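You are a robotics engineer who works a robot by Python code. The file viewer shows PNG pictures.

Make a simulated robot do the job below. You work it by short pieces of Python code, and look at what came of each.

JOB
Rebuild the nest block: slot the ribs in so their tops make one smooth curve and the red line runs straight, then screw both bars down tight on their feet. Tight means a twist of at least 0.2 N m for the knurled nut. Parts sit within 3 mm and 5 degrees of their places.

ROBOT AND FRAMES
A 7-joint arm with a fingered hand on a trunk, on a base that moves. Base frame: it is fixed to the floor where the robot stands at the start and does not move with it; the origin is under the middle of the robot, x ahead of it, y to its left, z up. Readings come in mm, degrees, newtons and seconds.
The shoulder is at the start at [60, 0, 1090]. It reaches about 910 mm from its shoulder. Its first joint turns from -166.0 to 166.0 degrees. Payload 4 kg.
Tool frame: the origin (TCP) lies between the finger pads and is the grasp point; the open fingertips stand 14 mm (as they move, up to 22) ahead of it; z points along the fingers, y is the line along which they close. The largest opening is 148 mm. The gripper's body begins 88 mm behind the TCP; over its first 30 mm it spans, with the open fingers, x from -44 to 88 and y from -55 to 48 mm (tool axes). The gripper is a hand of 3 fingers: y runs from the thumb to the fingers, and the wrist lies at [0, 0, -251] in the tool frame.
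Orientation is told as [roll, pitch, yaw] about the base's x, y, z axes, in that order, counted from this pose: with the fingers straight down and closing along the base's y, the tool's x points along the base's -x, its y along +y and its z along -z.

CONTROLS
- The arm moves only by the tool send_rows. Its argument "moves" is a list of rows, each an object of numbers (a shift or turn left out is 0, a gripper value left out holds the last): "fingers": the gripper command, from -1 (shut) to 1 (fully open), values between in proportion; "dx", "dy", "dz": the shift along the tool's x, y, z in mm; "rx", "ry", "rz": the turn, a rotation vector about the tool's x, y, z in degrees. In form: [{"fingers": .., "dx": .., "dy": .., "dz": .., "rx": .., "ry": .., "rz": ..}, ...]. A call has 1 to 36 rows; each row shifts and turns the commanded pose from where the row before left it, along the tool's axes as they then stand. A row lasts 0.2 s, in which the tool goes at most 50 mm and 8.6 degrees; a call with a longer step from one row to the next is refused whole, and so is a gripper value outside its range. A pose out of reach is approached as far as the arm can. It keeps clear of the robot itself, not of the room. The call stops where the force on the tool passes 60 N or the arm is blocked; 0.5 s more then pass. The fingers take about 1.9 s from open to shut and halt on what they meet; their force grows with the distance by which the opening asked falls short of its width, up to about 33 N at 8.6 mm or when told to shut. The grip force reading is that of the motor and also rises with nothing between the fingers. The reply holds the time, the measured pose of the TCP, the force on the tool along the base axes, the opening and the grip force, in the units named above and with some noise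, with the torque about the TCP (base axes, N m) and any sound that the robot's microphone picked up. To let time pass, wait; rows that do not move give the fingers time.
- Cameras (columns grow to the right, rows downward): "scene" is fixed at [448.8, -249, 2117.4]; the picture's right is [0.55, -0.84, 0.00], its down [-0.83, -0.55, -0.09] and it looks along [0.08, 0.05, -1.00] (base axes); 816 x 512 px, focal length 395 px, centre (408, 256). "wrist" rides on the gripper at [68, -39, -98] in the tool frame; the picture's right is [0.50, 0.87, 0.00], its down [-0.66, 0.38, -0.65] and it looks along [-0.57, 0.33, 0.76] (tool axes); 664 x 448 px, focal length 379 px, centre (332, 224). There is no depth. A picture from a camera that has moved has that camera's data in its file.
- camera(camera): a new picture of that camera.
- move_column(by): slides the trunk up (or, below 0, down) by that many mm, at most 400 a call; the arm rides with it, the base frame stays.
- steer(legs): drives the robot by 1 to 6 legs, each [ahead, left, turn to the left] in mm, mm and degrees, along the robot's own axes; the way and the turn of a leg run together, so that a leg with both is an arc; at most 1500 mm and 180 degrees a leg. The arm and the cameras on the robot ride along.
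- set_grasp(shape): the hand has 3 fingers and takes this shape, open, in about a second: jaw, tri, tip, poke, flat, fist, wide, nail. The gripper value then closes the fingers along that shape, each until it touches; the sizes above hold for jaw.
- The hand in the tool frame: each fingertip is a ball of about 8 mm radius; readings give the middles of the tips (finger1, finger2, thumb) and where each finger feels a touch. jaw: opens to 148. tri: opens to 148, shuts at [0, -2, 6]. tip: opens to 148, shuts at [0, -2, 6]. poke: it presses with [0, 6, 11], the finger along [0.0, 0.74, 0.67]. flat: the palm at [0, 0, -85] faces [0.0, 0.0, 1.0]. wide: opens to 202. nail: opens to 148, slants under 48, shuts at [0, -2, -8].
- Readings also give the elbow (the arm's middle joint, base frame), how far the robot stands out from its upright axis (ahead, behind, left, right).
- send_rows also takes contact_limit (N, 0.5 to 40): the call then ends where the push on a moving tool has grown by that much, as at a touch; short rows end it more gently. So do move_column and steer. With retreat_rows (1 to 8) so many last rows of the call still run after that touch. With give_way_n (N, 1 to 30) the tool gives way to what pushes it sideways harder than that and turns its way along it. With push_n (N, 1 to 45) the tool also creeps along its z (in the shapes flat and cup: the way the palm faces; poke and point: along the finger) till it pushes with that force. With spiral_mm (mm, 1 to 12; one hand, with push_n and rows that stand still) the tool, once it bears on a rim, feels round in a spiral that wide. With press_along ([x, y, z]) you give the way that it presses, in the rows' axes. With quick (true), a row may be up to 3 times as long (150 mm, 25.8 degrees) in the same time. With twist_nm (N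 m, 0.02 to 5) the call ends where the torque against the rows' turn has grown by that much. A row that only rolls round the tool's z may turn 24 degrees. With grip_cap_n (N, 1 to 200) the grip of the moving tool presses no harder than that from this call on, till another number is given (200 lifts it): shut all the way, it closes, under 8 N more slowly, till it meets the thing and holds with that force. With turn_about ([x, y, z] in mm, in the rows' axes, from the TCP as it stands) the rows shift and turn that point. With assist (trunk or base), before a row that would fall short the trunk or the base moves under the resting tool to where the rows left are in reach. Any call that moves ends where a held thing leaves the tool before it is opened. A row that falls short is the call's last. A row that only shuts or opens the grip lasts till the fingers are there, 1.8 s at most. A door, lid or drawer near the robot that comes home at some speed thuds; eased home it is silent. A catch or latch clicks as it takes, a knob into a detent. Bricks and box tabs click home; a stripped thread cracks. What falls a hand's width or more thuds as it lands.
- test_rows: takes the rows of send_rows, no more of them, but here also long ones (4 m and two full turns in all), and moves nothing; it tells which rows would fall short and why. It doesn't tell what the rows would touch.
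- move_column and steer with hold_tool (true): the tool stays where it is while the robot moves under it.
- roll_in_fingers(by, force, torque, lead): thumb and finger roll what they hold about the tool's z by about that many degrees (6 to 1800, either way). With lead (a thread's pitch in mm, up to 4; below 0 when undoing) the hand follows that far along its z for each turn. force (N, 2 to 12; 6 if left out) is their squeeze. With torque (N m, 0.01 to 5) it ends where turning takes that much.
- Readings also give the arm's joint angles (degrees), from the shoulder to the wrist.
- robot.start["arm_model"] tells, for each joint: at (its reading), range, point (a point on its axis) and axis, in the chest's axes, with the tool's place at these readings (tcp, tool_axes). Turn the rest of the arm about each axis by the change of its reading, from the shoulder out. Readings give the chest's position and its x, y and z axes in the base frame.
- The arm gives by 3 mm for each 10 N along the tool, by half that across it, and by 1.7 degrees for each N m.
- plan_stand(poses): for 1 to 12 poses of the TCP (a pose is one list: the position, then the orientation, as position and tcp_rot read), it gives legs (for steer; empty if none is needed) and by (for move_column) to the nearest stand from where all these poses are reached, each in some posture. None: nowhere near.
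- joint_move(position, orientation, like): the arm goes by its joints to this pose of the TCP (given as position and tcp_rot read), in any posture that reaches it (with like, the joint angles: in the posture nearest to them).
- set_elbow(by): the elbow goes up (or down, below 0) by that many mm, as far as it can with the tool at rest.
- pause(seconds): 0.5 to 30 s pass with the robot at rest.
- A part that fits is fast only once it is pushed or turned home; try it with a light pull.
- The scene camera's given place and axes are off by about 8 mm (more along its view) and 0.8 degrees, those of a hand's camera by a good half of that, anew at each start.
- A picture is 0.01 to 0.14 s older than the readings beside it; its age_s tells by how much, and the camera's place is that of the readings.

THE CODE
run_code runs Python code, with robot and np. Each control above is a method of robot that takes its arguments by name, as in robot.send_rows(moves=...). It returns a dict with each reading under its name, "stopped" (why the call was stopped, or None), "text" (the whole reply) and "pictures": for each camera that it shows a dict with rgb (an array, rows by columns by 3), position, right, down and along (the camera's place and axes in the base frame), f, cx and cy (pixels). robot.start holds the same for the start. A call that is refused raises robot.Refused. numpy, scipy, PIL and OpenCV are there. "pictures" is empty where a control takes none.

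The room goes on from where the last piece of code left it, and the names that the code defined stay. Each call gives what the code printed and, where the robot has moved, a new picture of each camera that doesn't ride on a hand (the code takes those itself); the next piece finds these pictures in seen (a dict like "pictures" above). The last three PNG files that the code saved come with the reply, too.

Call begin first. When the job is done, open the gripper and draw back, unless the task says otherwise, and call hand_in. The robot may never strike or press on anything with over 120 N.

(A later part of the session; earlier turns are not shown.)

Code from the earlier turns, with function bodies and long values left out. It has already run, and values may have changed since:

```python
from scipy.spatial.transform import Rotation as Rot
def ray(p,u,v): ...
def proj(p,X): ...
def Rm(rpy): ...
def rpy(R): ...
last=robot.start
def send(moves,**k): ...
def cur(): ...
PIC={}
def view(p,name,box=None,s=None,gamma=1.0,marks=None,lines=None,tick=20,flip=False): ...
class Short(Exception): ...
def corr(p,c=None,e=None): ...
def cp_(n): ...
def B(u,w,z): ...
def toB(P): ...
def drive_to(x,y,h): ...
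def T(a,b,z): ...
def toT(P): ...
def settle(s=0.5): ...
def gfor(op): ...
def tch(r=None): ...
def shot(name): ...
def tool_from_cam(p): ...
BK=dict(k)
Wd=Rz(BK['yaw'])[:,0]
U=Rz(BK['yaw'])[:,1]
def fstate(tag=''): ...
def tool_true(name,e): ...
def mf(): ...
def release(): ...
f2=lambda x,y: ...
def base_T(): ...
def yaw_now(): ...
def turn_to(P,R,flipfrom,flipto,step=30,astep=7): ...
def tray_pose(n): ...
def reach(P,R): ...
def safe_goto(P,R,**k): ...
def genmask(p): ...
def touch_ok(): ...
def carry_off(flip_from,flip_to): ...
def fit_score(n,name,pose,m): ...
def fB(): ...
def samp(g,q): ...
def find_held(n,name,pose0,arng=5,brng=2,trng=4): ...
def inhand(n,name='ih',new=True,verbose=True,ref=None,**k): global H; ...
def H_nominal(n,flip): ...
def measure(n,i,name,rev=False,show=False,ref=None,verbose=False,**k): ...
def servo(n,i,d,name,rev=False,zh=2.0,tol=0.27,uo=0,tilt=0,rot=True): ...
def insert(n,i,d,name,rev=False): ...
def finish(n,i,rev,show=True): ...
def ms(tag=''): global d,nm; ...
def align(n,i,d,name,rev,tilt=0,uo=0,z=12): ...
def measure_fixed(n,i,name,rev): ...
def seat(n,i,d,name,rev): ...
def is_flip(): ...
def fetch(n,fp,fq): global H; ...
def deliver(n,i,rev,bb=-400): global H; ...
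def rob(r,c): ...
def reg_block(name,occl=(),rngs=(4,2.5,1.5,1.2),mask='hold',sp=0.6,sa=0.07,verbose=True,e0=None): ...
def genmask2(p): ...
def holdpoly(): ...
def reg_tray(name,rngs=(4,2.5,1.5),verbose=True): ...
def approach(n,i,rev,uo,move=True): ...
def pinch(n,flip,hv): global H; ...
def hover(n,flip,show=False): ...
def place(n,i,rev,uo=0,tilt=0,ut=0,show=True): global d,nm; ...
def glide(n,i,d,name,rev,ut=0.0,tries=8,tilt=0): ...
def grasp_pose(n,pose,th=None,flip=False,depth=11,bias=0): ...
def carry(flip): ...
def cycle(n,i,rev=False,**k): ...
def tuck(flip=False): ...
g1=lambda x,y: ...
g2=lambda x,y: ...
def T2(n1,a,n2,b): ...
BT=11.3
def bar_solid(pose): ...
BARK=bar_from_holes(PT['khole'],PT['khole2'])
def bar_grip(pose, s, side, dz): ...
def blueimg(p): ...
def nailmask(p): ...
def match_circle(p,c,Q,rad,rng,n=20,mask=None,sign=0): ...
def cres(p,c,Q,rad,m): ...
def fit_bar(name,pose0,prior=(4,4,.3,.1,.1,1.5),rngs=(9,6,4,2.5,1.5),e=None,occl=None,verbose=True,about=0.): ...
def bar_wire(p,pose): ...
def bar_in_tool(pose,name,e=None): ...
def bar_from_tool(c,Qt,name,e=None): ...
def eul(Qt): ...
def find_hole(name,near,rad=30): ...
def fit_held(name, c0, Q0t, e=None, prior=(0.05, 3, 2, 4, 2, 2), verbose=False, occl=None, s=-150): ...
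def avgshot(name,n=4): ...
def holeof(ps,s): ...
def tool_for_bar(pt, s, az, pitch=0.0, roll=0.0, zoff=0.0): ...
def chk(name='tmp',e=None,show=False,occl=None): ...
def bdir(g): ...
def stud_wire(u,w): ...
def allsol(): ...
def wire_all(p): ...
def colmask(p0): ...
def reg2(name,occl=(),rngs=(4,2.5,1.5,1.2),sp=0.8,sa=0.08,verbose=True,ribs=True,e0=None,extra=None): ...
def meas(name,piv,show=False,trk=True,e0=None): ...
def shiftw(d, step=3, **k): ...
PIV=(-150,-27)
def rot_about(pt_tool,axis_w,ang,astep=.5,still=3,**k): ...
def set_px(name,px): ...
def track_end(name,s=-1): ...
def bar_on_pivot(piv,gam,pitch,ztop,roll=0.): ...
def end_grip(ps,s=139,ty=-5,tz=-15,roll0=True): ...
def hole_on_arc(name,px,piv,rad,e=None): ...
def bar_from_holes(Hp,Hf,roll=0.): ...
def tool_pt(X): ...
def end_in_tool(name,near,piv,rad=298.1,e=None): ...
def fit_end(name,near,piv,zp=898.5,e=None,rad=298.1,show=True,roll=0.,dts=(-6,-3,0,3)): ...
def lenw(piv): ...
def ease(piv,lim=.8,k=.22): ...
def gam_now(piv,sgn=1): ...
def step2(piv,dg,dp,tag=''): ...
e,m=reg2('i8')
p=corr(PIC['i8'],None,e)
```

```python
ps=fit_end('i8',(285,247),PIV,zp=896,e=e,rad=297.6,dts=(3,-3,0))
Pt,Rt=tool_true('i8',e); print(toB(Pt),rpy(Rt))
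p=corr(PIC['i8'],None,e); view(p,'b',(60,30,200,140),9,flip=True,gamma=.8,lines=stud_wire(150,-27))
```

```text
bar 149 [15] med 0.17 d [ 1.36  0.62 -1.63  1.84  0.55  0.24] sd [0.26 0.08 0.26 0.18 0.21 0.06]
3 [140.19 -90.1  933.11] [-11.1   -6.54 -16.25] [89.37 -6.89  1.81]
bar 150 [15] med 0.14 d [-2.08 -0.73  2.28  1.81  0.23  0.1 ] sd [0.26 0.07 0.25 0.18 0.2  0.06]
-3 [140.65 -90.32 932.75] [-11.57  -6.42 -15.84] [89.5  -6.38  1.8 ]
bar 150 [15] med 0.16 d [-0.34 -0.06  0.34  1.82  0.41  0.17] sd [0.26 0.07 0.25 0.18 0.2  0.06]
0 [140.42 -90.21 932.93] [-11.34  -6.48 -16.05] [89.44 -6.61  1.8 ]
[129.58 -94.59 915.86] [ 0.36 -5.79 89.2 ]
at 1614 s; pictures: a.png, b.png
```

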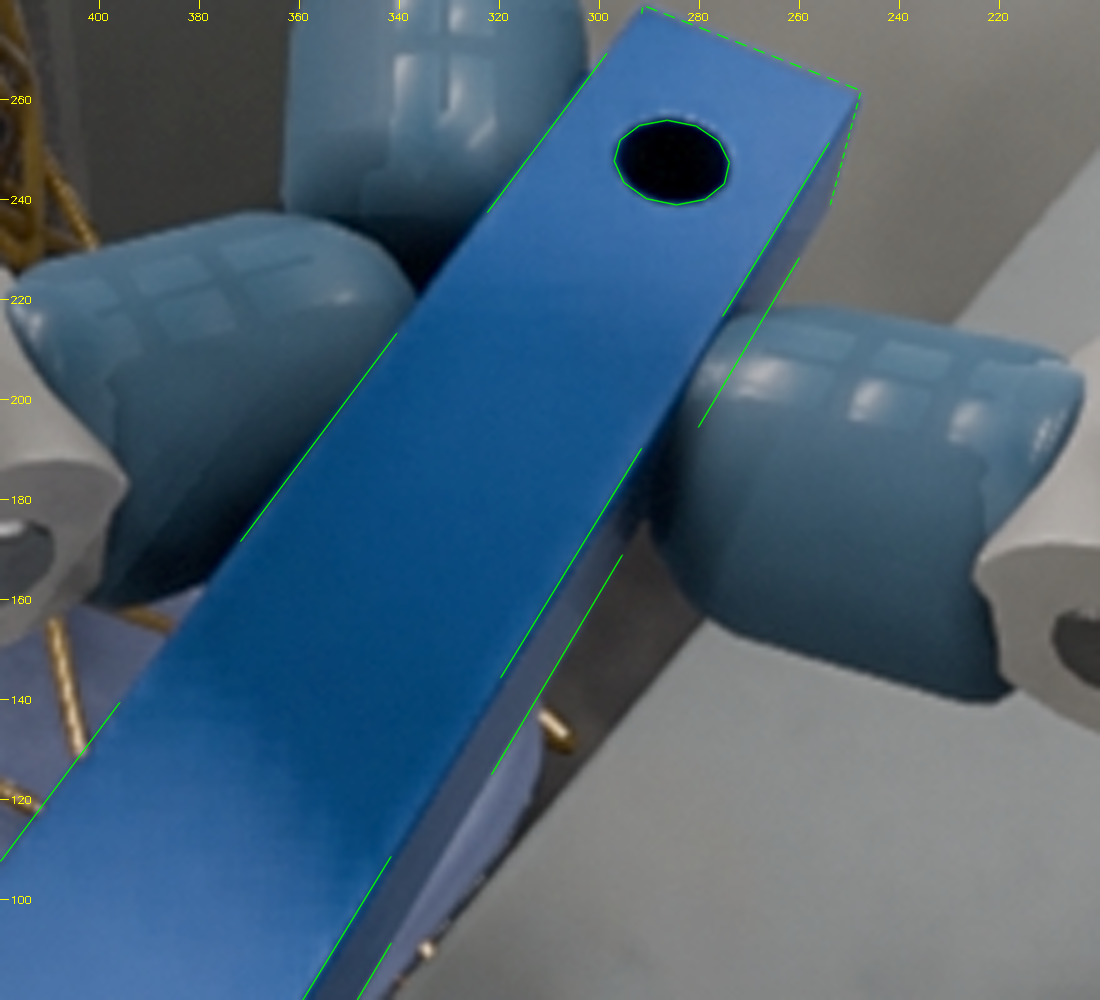

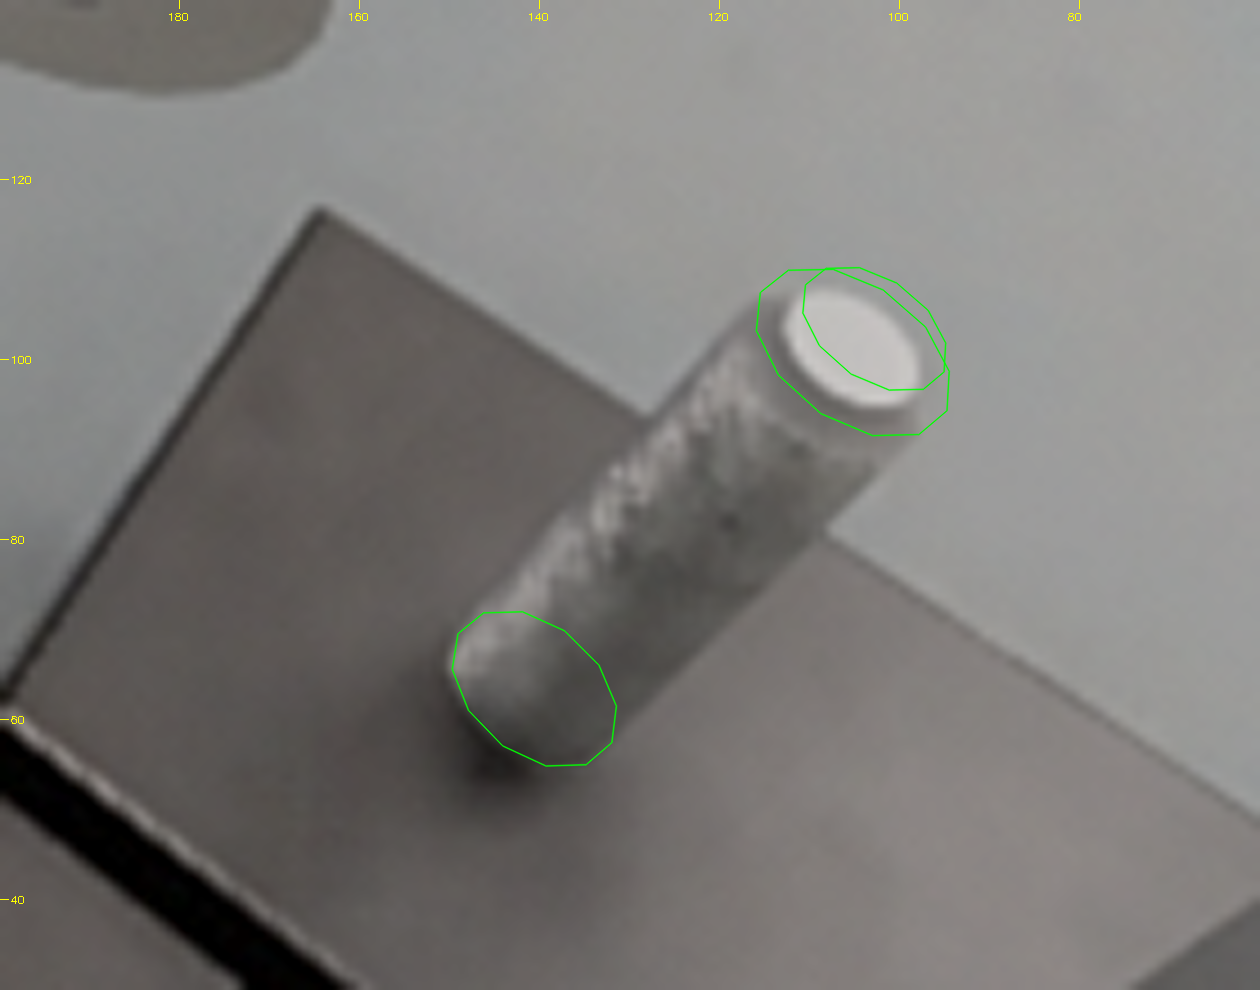

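```python
ZS=909.4
HE_=np.array([-11.3,-6.5,-16.05])
shiftw([0,0,-3],step=1.5)
for i in range(2):
    ex,ey=lenw(PIV); rot_about([0,-7,-9],ey,2.6,astep=.6,still=4); print(mf()@ex,mf()@ey,mf()[2],toB(cur()[0]),last['tcp_rot']); ease(PIV)
def meas2(name,piv,near=None,show=True,zp=896,verbose=True):
    global HE_,HPX
    shot(name); e,m=reg2(name,verbose=False); p=corr(PIC[name],None,e); Pt,Rt=tool_true(name,e)
    h=find_hole(name,proj(p,Pt+Rt@HE_) if near is None else near,rad=24)
    o,d=ray(p,*h[0]); X=o+d*((Pt+Rt@HE_-o)@Rt[:,2])/(d@Rt[:,2])
    ps=bar_from_holes(B(*piv,zp),X); Q=Rot.from_rotvec(ps[3:],degrees=True); hb=toB(X+Q.apply([0,0,-BT]))
    print(name,'n',len(m[0]),'px',h[0],'area %.0f'%h[1],'hole bottom',hb,'tcp',toB(Pt),'in tool',Rt.T@(X-Pt),'e',e[:3],'F',last.get('mean force'))
    if show: view(p,'a',None,2,flip=True,gamma=.8,lines=wire_all(p)+stud_wire(150,-27)+stud_wire(150,27)+bar_wire(p,ps))
    return hb,toB(Pt),e
hb,tc,e=meas2('i9',PIV,show=False)
for i in range(4):
    step2(PIV,-2.1,np.clip((912.3-tc[2])/289*57.3*.7,-.5,.5),i); hb,tc,e=meas2('i9',PIV,show=(i==3))
```

```text
-0.8107528290432026 -0.07197117616409844 -1.35 [128.58 -95.5  911.6 ] [0.5, -3.1, 89.3]
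1.339362476129957 -0.057516584869328424 -1.23 [128.16 -94.69 910.8 ] [0.6, -0.3, 89.2]
i9 n 95 px [285.44 248.52] area 311 hole bottom [143.55 -90.42 915.16] tcp [129.69 -94.1  910.34] in tool [-11.72  -6.36 -16.05] e [-0.31  0.19  0.56] F [0.14, -0.32, -0.8]
0 F along -1.1 side -0.0 z -1.2 [130.21 -87.15 913.  ] 16.0 None
i9 n 168 px [285.45 247.96] area 316 hole bottom [144.73 -81.82 918.09] tcp [131.21 -86.04 913.16] in tool [-11.5   -6.47 -16.05] e [-0.14 -0.54  0.13] F [-0.01, -1.1, -1.17]
1 F along 0.1 side 0.0 z -1.4 [132.52 -76.71 911.6 ] 15.9 None
i9 n 154 px [285.24 248.41] area 314 hole bottom [147.18 -70.84 916.02] tcp [133.59 -75.38 911.15] in tool [-11.71  -6.44 -16.05] e [ 0.7  -0.01  0.3 ] F [-0.03, 0.11, -1.37]
2 F along -2.2 side 0.3 z -1.3 [132.39 -64.87 913.  ] 15.9 None
i9 n 195 px [285.66 247.8 ] area 317 hole bottom [148.44 -60.3  918.33] tcp [135.33 -65.49 913.43] in tool [-11.4   -6.45 -16.05] e [ 0.07  0.55 -0.02] F [-0.49, -2.12, -1.27]
3 F along 0.8 side -0.0 z -1.1 [133.92 -54.24 914.  ] 15.8 None
i9 n 201 px [285.17 248.86] area 317 hole bottom [149.82 -48.38 918.12] tcp [136.44 -53.91 913.2 ] in tool [-11.9   -6.37 -16.05] e [-0.55  0.41 -0.82] F [0.12, 0.84, -1.06]
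at 1635 s; pictures: scene, a.png
```

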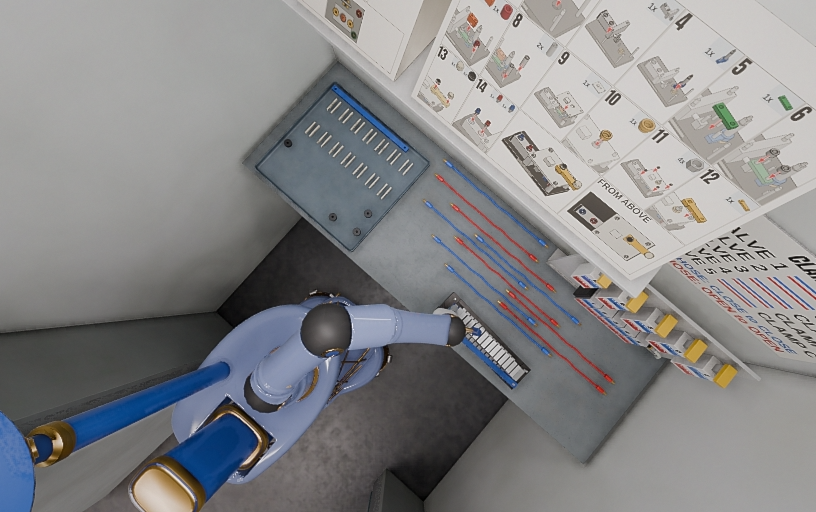

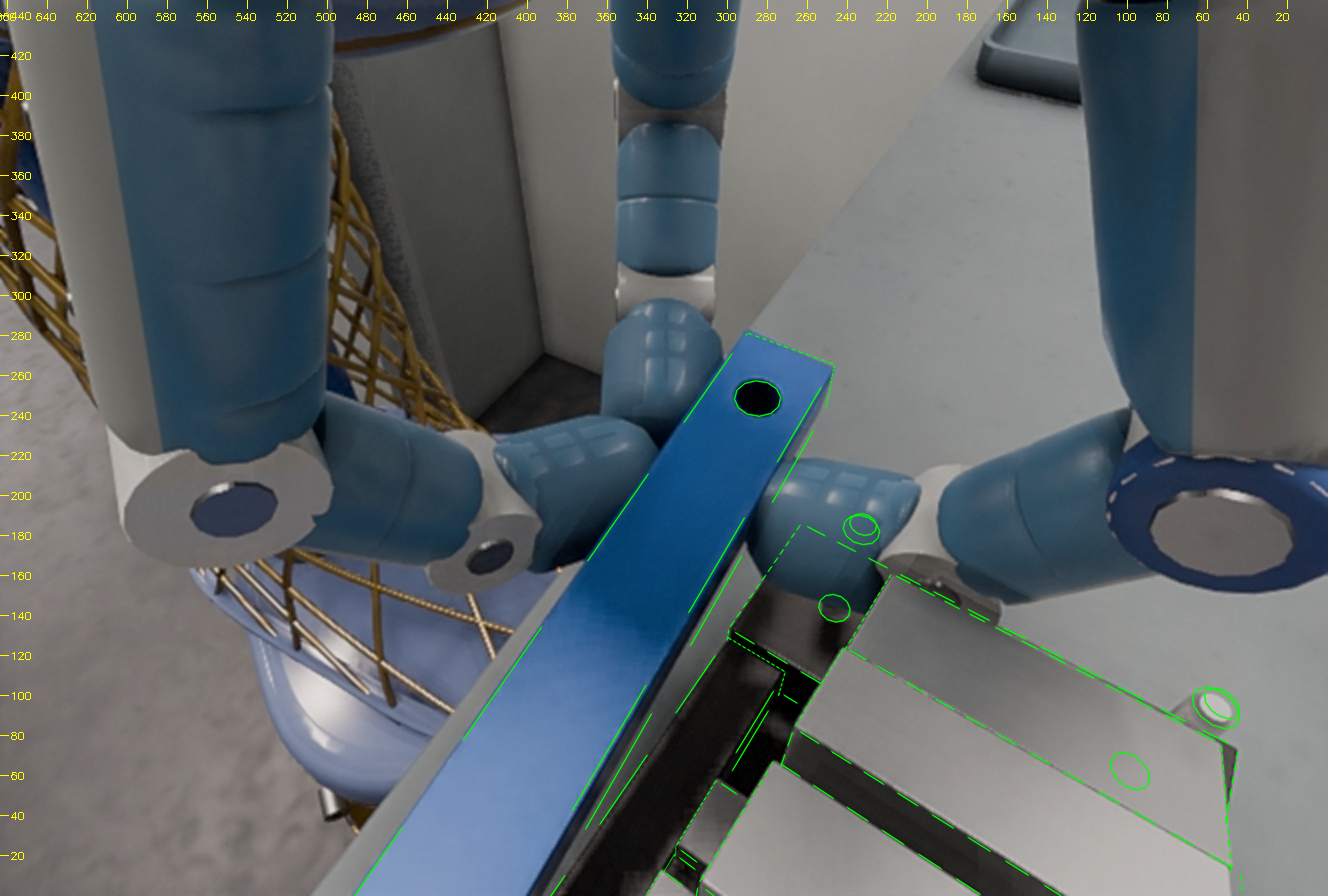

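```python
for g in (.5,.7,.8):
    step2(PIV,-g*np.degrees((-27.3-hb[1])/299),np.clip((912-tc[2])/289*57.3*.7,-.5,.5),g); hb,tc,e=meas2('i10',PIV,show=True)
ease(PIV); fstate()
```

```text
0.5 F along 0.7 side -0.0 z -0.9 [135.74 -43.27 909.8 ] 16.3 None
i10 n 179 px [284.75 249.48] area 315 hole bottom [150.55 -36.66 914.89] tcp [137.07 -42.6  910.05] in tool [-12.2   -6.37 -16.05] e [ 0.12  1.05 -1.34] F [0.12, 0.66, -0.88]
0.7 F along 3.4 side -0.2 z -0.7 [134.33 -38.74 911.9 ] 16.0 None
i10 n 152 px [284.88 250.06] area 311 hole bottom [150.46 -32.25 917.2 ] tcp [136.91 -38.38 912.29] in tool [-12.41  -6.23 -16.05] e [ 0.53 -1.02  0.07] F [0.84, 3.28, -0.66]
0.8 F along -1.1 side 0.2 z -1.1 [135.28 -33.72 913.6 ] 15.8 None
i10 n 166 px [285.83 248.56] area 316 hole bottom [150.36 -27.27 918.3 ] tcp [137.7  -33.71 913.36] in tool [-11.67  -6.26 -16.05] e [-0.81  0.07  1.1 ] F [-0.43, -1.0, -1.07]
 t 1643.3 op 15.8 gf 7.8 [[8.7, 6.8, -9.8], [-7.5, 6.8, -11.0], [0.6, -19.8, -8.2]] [-0.24, -0.44, -0.71] ['touch: [[8.6, 0.6, -6.8], [-8.3, 1.1, -9.1], [-0.4, -14.8, -7.8]]']
at 1643 s; pictures: scene, a.png
```

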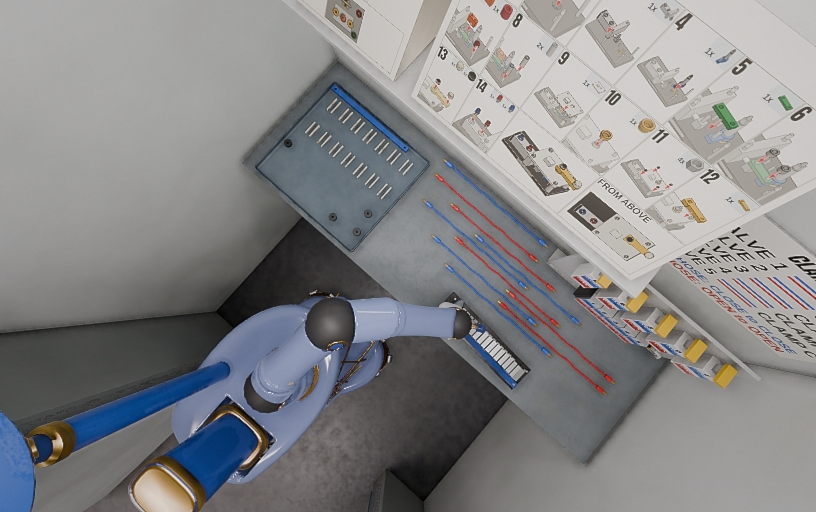

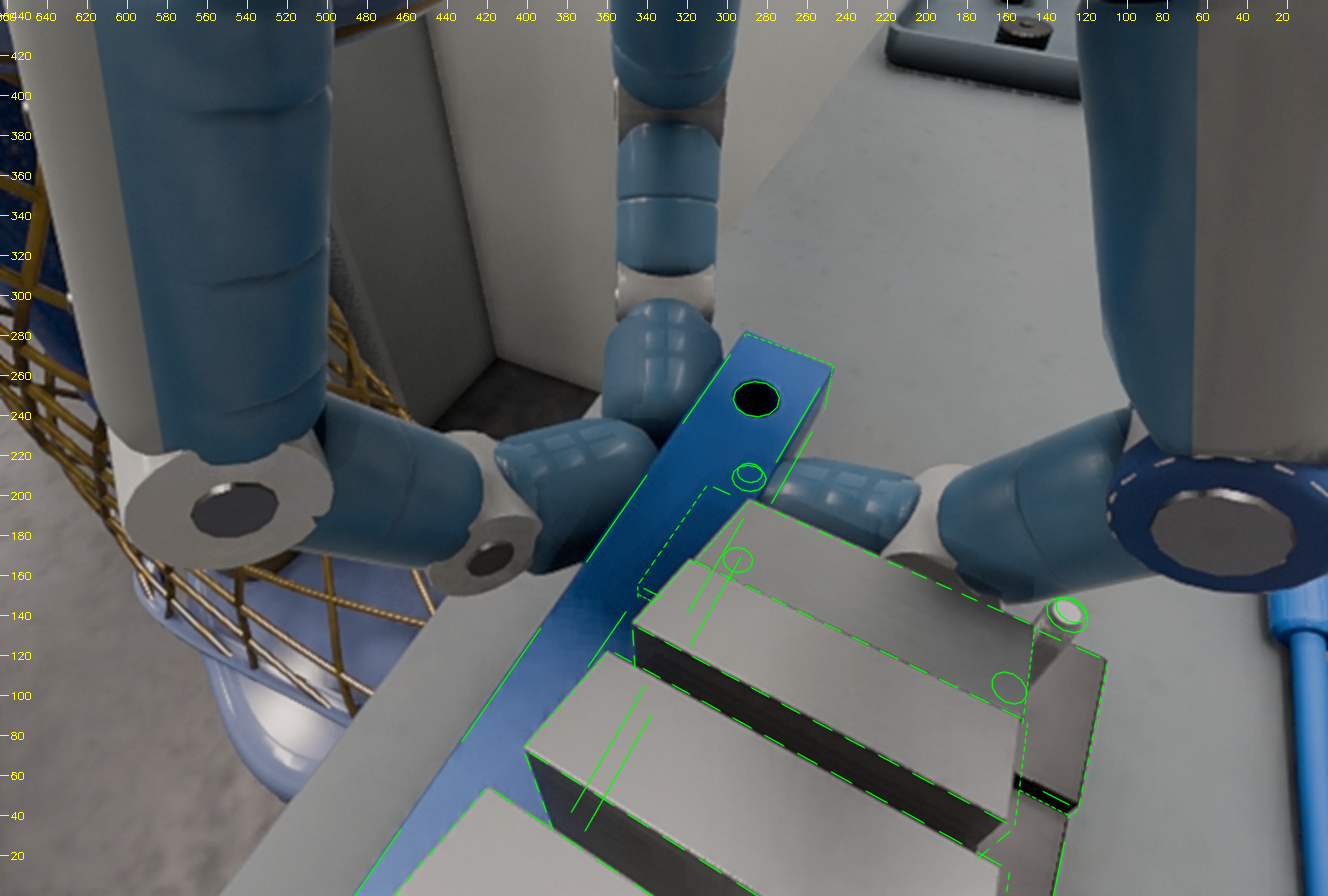

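```python
for i in range(7):
    fa=mf()@U
    shiftw(np.clip((-27-hb[1])*.6,-.7,.7)*Wd+(np.clip(fa*.2,-.6,.6) if abs(fa)>.6 else 0)*U+[0,0,-2.5],step=1.3); 
    hb,tc,e=meas2('i11',PIV,show=True); print('   F u %.1f w %.1f z %.1f'%(mf()@U,mf()@Wd,mf()[2]))
    if mf()[2]>.6 or abs(mf()@Wd)>2.5 or tc[2]<899.5: break
fstate()
```

```text
i11 n 159 px [285.59 248.62] area 312 hole bottom [150.32 -26.9  915.08] tcp [137.69 -33.37 910.17] in tool [-11.72  -6.31 -16.05] e [0.19 0.65 0.44] F [-0.3, -0.01, -0.71]
   F u -0.1 w -0.3 z -0.7
i11 n 86 px [285.54 249.67] area 306 hole bottom [150.25 -26.89 912.88] tcp [137.25 -33.12 907.97] in tool [-12.15  -6.12 -16.05] e [0.16 0.64 0.39] F [-2.14, 1.06, -0.43]
   F u 0.6 w -2.3 z -0.4
i11 n 173 px [285.14 249.32] area 305 hole bottom [150.55 -26.78 911.21] tcp [137.68 -33.23 906.31] in tool [-12.09  -6.3  -16.05] e [0.25 0.53 0.68] F [-1.01, 0.44, -0.39]
   F u 0.2 w -1.1 z -0.4
i11 n 214 px [284.82 248.96] area 300 hole bottom [150.56 -26.76 907.95] tcp [137.91 -33.36 903.06] in tool [-11.99  -6.46 -16.05] e [0.07 0.48 0.26] F [-0.79, 0.7, -0.5]
   F u 0.5 w -0.9 z -0.5
i11 n 247 px [283.94 248.9 ] area 299 hole bottom [150.66 -26.9  905.27] tcp [138.02 -33.73 900.37] in tool [-12.1   -6.7  -16.05] e [-0.43  0.05  0.13] F [0.08, 0.82, -0.42]
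   F u 0.8 w -0.1 z -0.4
i11 n 100 px [284.25 248.84] area 299 hole bottom [149.04 -26.97 903.79] tcp [136.49 -33.72 898.92] in tool [-12.04  -6.63 -16.05] e [0.87 0.07 0.16] F [-0.12, 0.61, -1.0]
   F u 0.6 w -0.3 z -1.0
 t 1650.1 op 15.5 gf 8.5 [[8.2, 7.4, -10.9], [-6.8, 5.2, -9.9], [0.1, -20.7, -7.7]] [-0.12, 0.61, -1.0] ['touch: [[6.5, -0.5, -8.0], [-6.0, 1.3, -10.2], [0.5, -14.9, -9.2]]']
at 1650 s; pictures: scene, a.png
```

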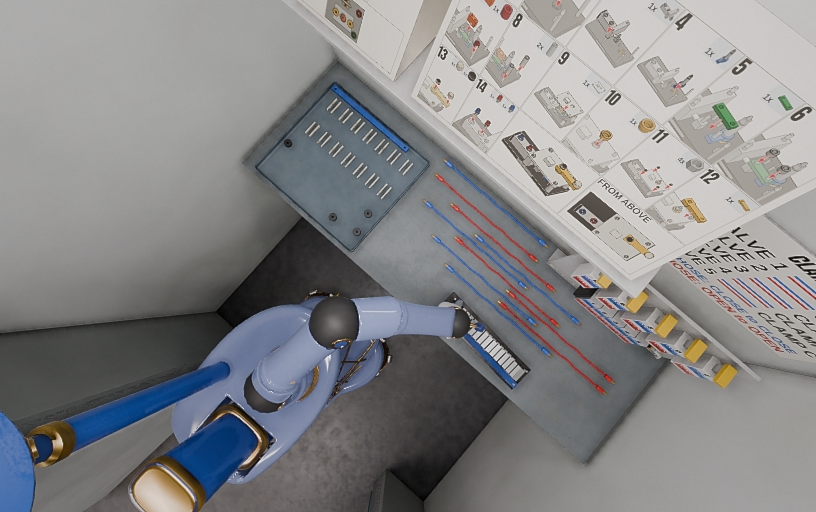

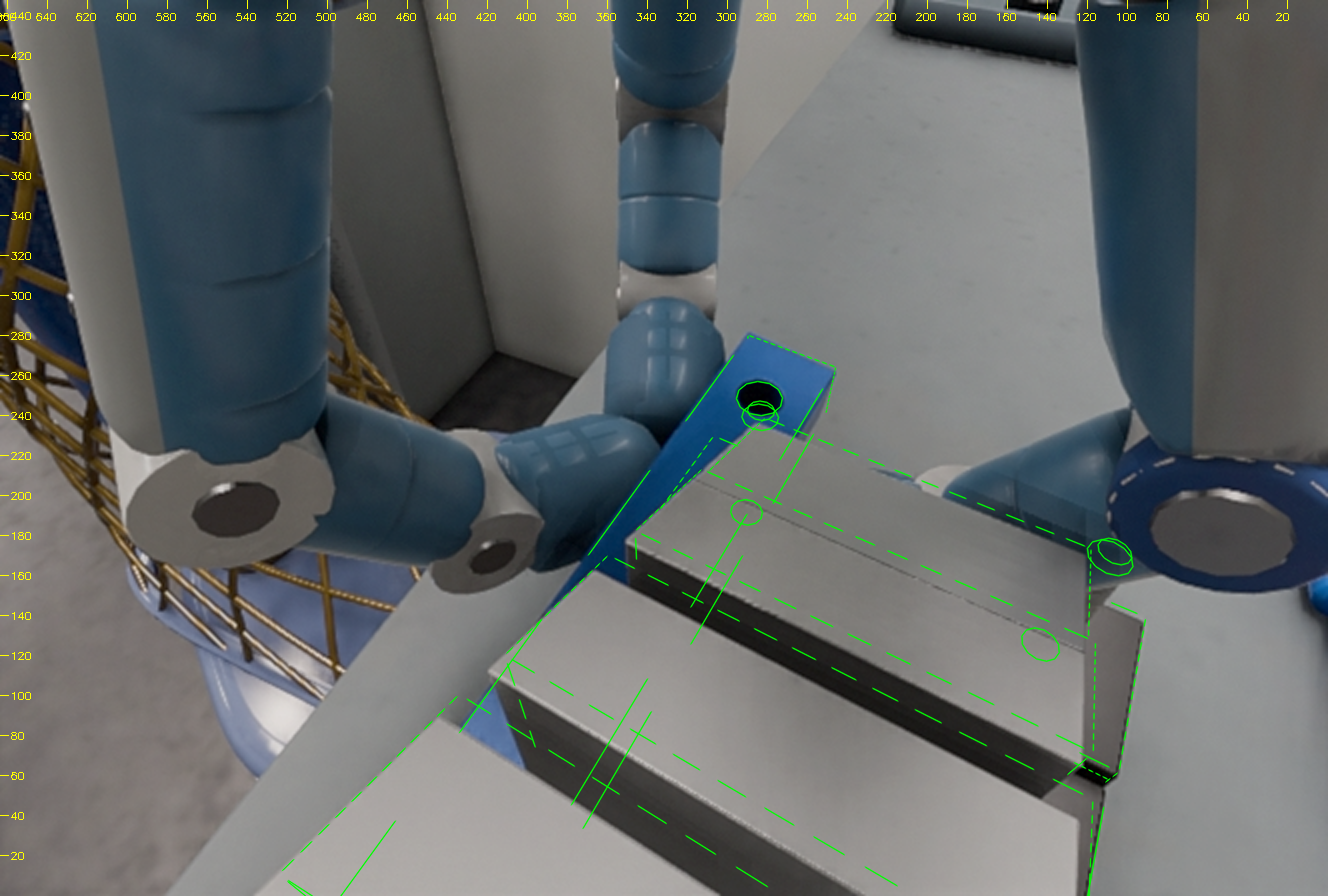

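```python
for i in range(2):
    fa=mf()@U
    shiftw((np.clip(fa*.2,-.6,.6) if abs(fa)>.6 else 0)*U+[0,0,-2.5],step=1.3); print('   F u %.1f w %.1f z %.1f'%(mf()@U,mf()@Wd,mf()[2]),toB(cur()[0]))
    if mf()[2]>.6 or abs(mf()@Wd)>2.5: break
shot('i12'); view(cp_('i12'),'a',(180,140,400,320),5,flip=True,gamma=.8); fstate()
```

```text
F u 0.5 w 1.8 z -0.4 [136.54 -34.94 894.9 ]
   F u 1.9 w 1.7 z 0.2 [136.25 -34.87 893.4 ]
 t 1652.4 op 16.2 gf 7.3 [[8.2, 7.4, -10.9], [-6.8, 5.2, -9.9], [0.1, -20.7, -7.7]] [2.12, 1.49, 0.18] ['touch: [[8.1, 0.6, -7.9], [-6.9, 0.8, -9.7], [0.1, -15.0, -9.5]]']
at 1652 s; pictures: scene, a.png
```

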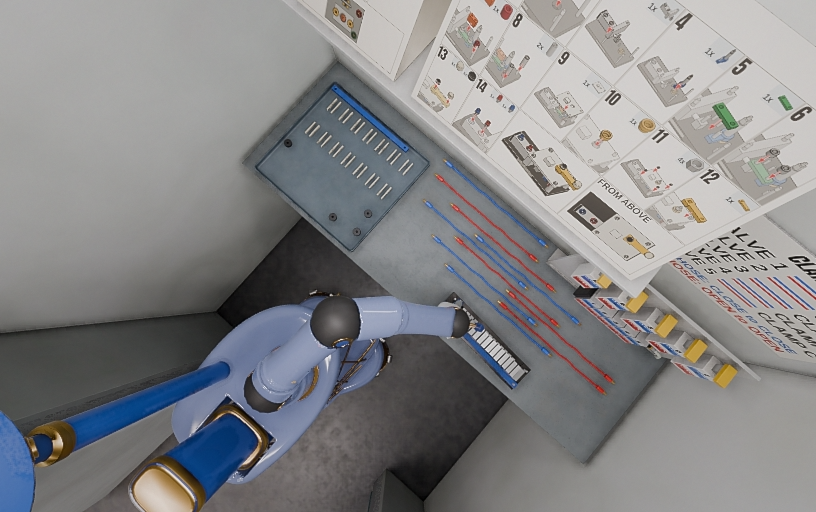

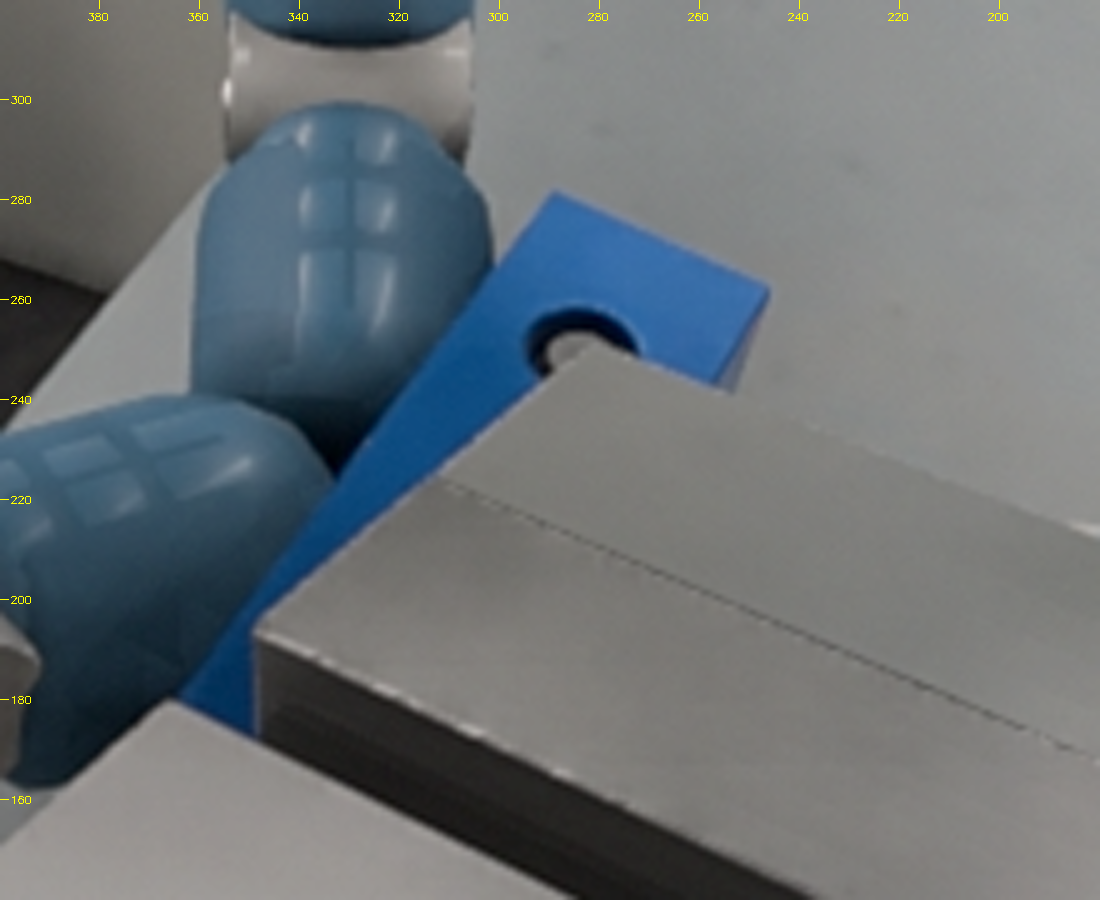

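```python
shiftw(.5*U+.4*Wd); print(mf())
r=send([{'fingers':gfor(27)}]); print(tch()); settle(1); fstate()
for i in range(5):
    if not tch(): break
    settle(1); fstate()
shot('i13'); view(cp_('i13'),'b',(180,140,400,320),5,flip=True,gamma=.8)
assert not tch()
shiftw([0,0,25],step=3,contact_limit=3); print(last['stopped'],mf()); 
assert not last['stopped']
shiftw([0,0,85],step=12)
safe_goto(B(60,-150,1010),Rm([0,0,BK['yaw']+190]),quiet=True)
safe_goto(B(0,-150,1010),Rm([0,0,BK['yaw']-75]),quiet=True)
safe_goto(B(0,-130,1000),Rm([0,0,BK['yaw']-30]),quiet=True); send([{'fingers':1}]); settle(.5); shot('i14')
view(cp_('i14'),'a',None,2,flip=True,gamma=.8); print(last['joint angles'])
```

```text
[ 0.83  0.83 -0.49]
[]
 t 1655.8 op 26.4 gf 0.1 [[17.6, 11.2, -8.1], [-17.8, 11.0, -7.8], [0.1, -20.7, -7.7]] [0.08, 0.03, 0.0] []
None [-0.53  0.16  0.  ]
[52.7, 27.4, 2.6, 100.7, -1.5, 51.9, -103.8]
at 1671 s; pictures: scene, b.png, a.png
```

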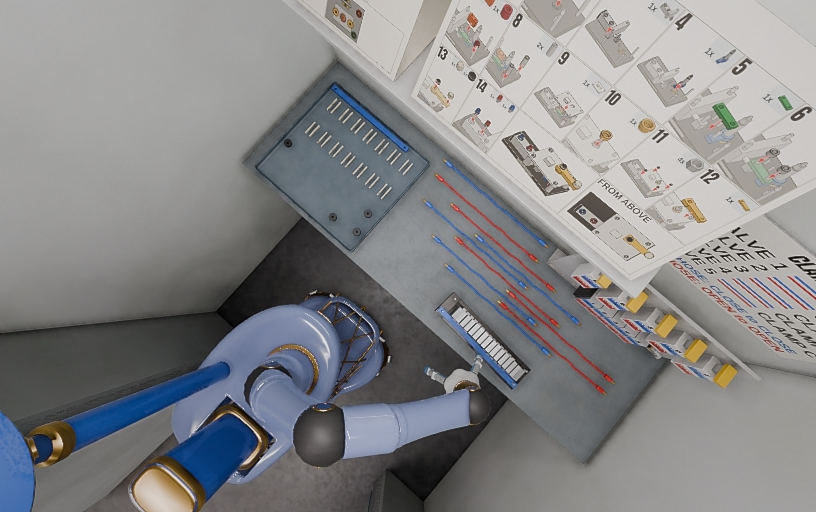

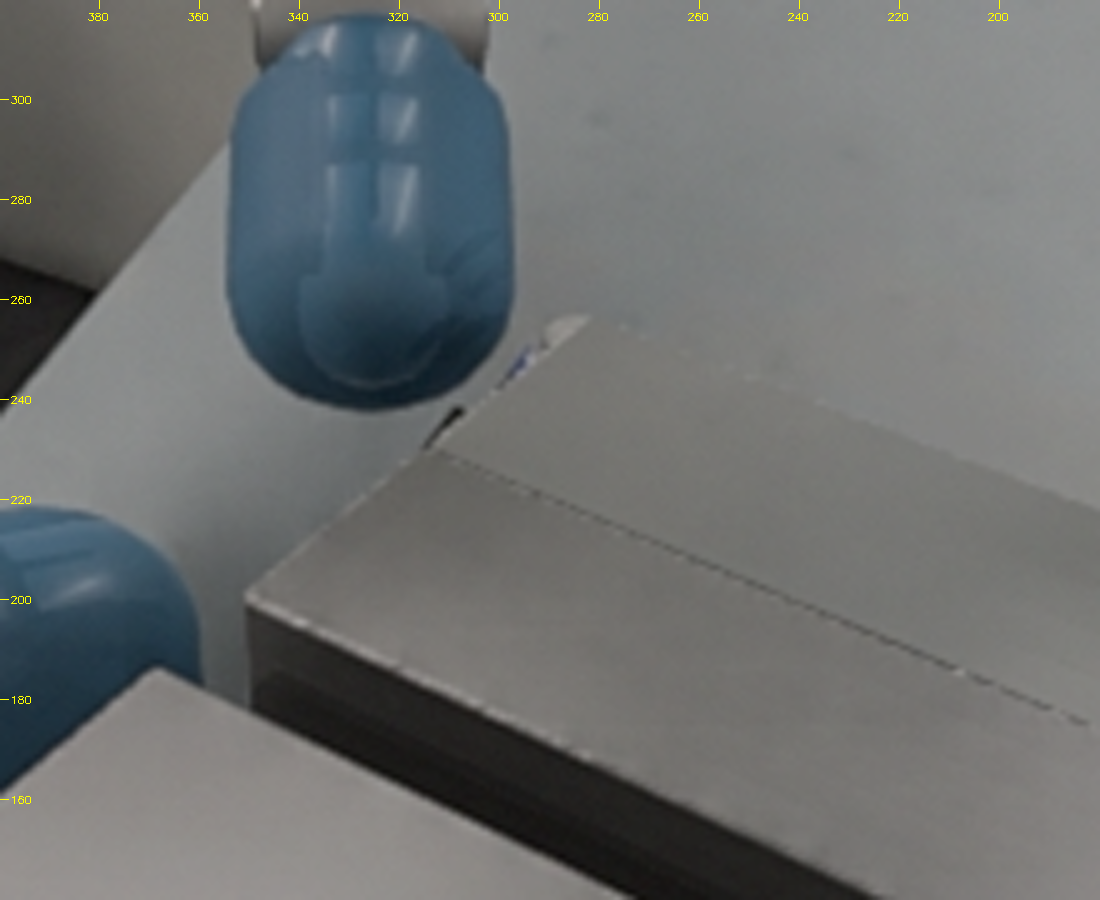

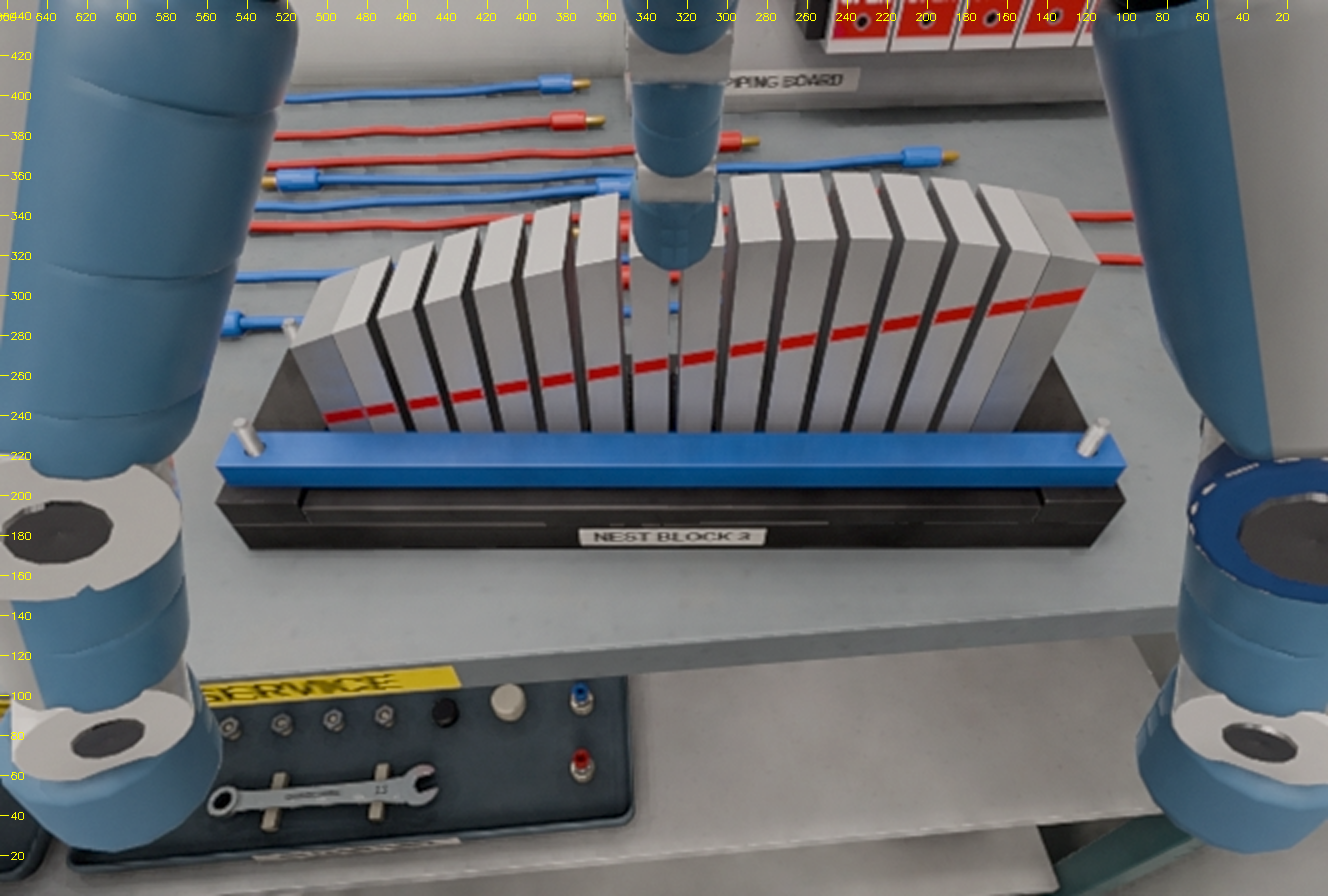

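```python
BARFIN=bar_on_pivot((-150,-27),0,0,895.3)
e,m=reg2('i14',occl=bar_solid(BARFIN),rngs=(6,4,2.5,1.5))
ps=fit_bar('i14',BARFIN,prior=(2,2,2,2,1,1),rngs=(2.9,2,1.5),e=e); print(toB(holeof(ps,-150)),toB(holeof(ps,150)))
p=corr(PIC['i14'],None,e); view(p,'a',(90,160,580,260),3,flip=True,gamma=.8,lines=bar_wire(p,ps))
send([{'fingers':gfor(40)}])
tuck(); drive_to(*T(120,100,0)[:2],-7.8); print(base_T())
P=T(815,270,900); print(reach(P,Rm([0,0,-98])),reach(T(830,270,854),Rm([0,0,-98])))
safe_goto(T(760,270,990),Rm([0,0,-38]),quiet=True); settle(.7); shot('k0')
p=cp_('k0'); view(p,'b',None,2,flip=True,gamma=.8,lines=bar_wire(p,BARK))
```

```text
reg 285 988 med 0.13 [ 0.76 -0.38  0.96 -0.02 -0.09 -0.04] sd [0.26 0.29 0.28 0.05 0.07 0.05]
bar 300 [5, 12] med 0.25 d [-1.13  0.33  0.61 -1.46 -0.57  0.33] sd [0.69 0.14 0.16 0.34 0.36 0.29]
[-151.12  -26.46  894.43] [148.86 -28.2  897.38]
base [132.5, 82.9, -8.0] None  tcp [567.4, -38.8, 1113.8]
[120.02 100.12   0.  ]
655.5219857146649 670.8227608048429
at 1682 s; pictures: scene, a.png, b.png
```

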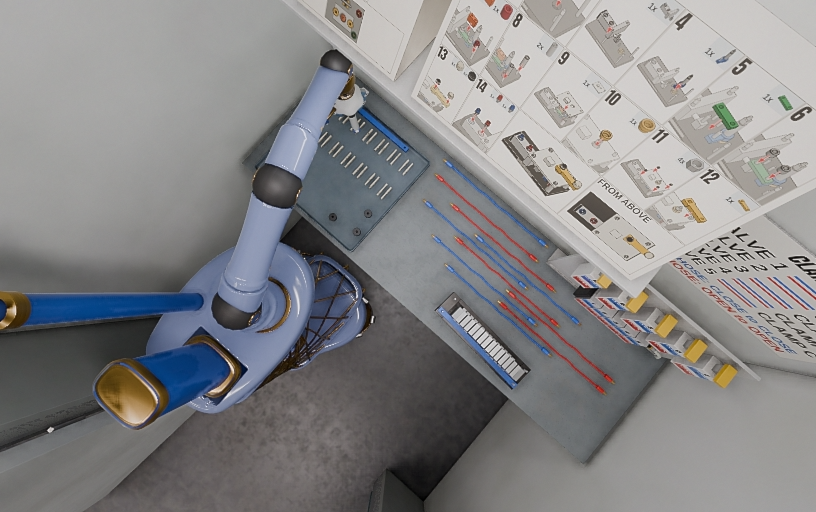

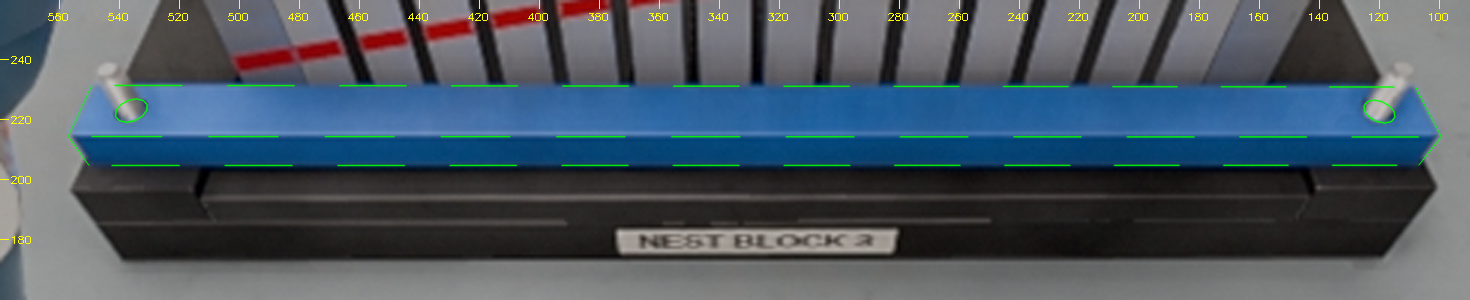

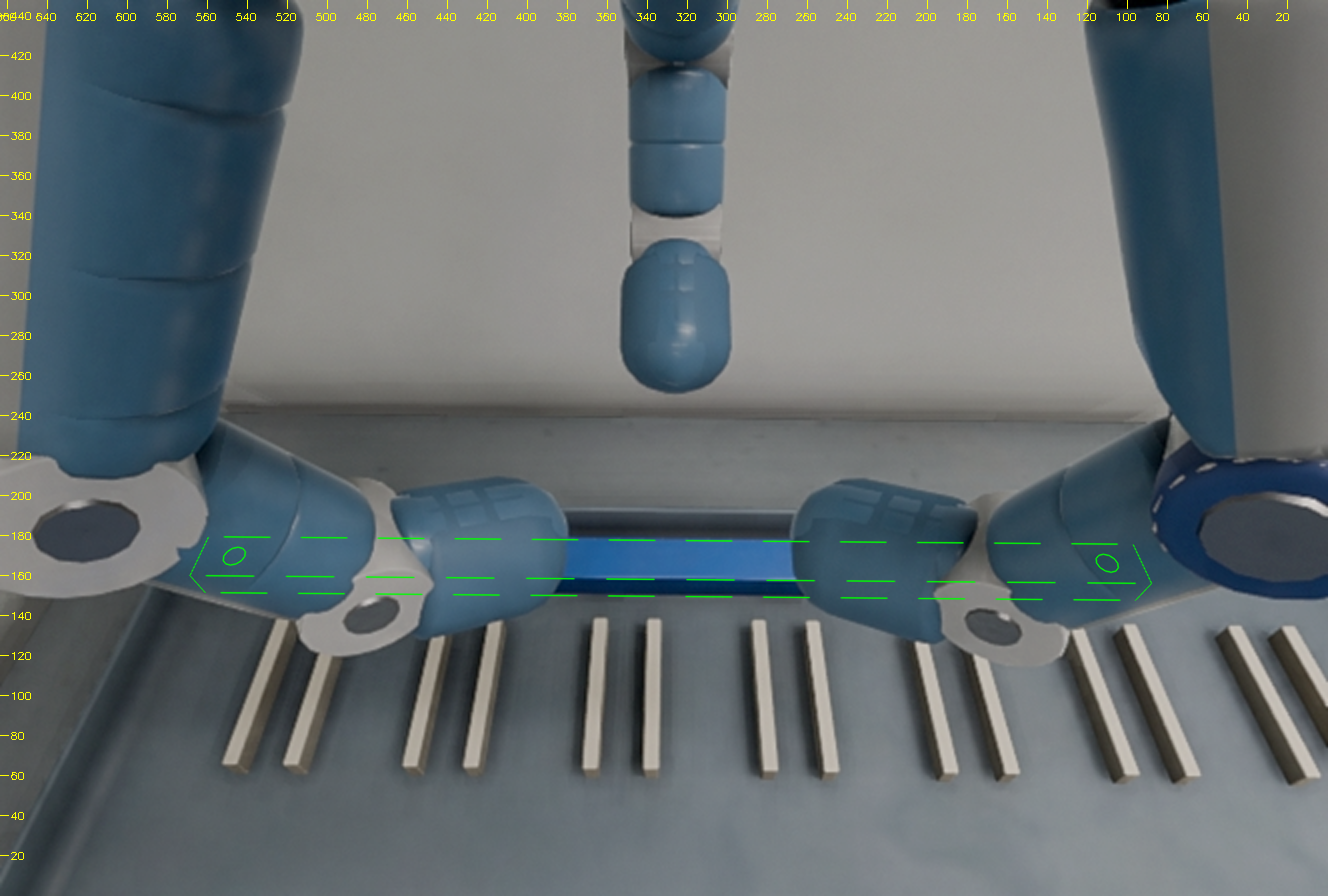

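```python
safe_goto(T(790,200,950),Rm([0,0,-68]),quiet=True); settle(.7); shot('k1')
safe_goto(T(800,170,905),Rm([0,0,-98]),quiet=True); settle(.7); shot('k2')
safe_goto(T(690,200,905),Rm([0,0,-68]),quiet=True); settle(.7); shot('k3')
for n,o in (('k1','a'),('k2','b'),('k3','c')):
    p=cp_(n); print(toT(p['position'])); view(p,o,None,2,flip=True,gamma=.7,lines=bar_wire(p,BARK))
```

```text
[ 725.43  241.85 1051.31]
[ 764.22  237.34 1003.71]
[ 625.19  242.67 1009.61]
at 1689 s; pictures: scene, a.png, b.png, c.png
```

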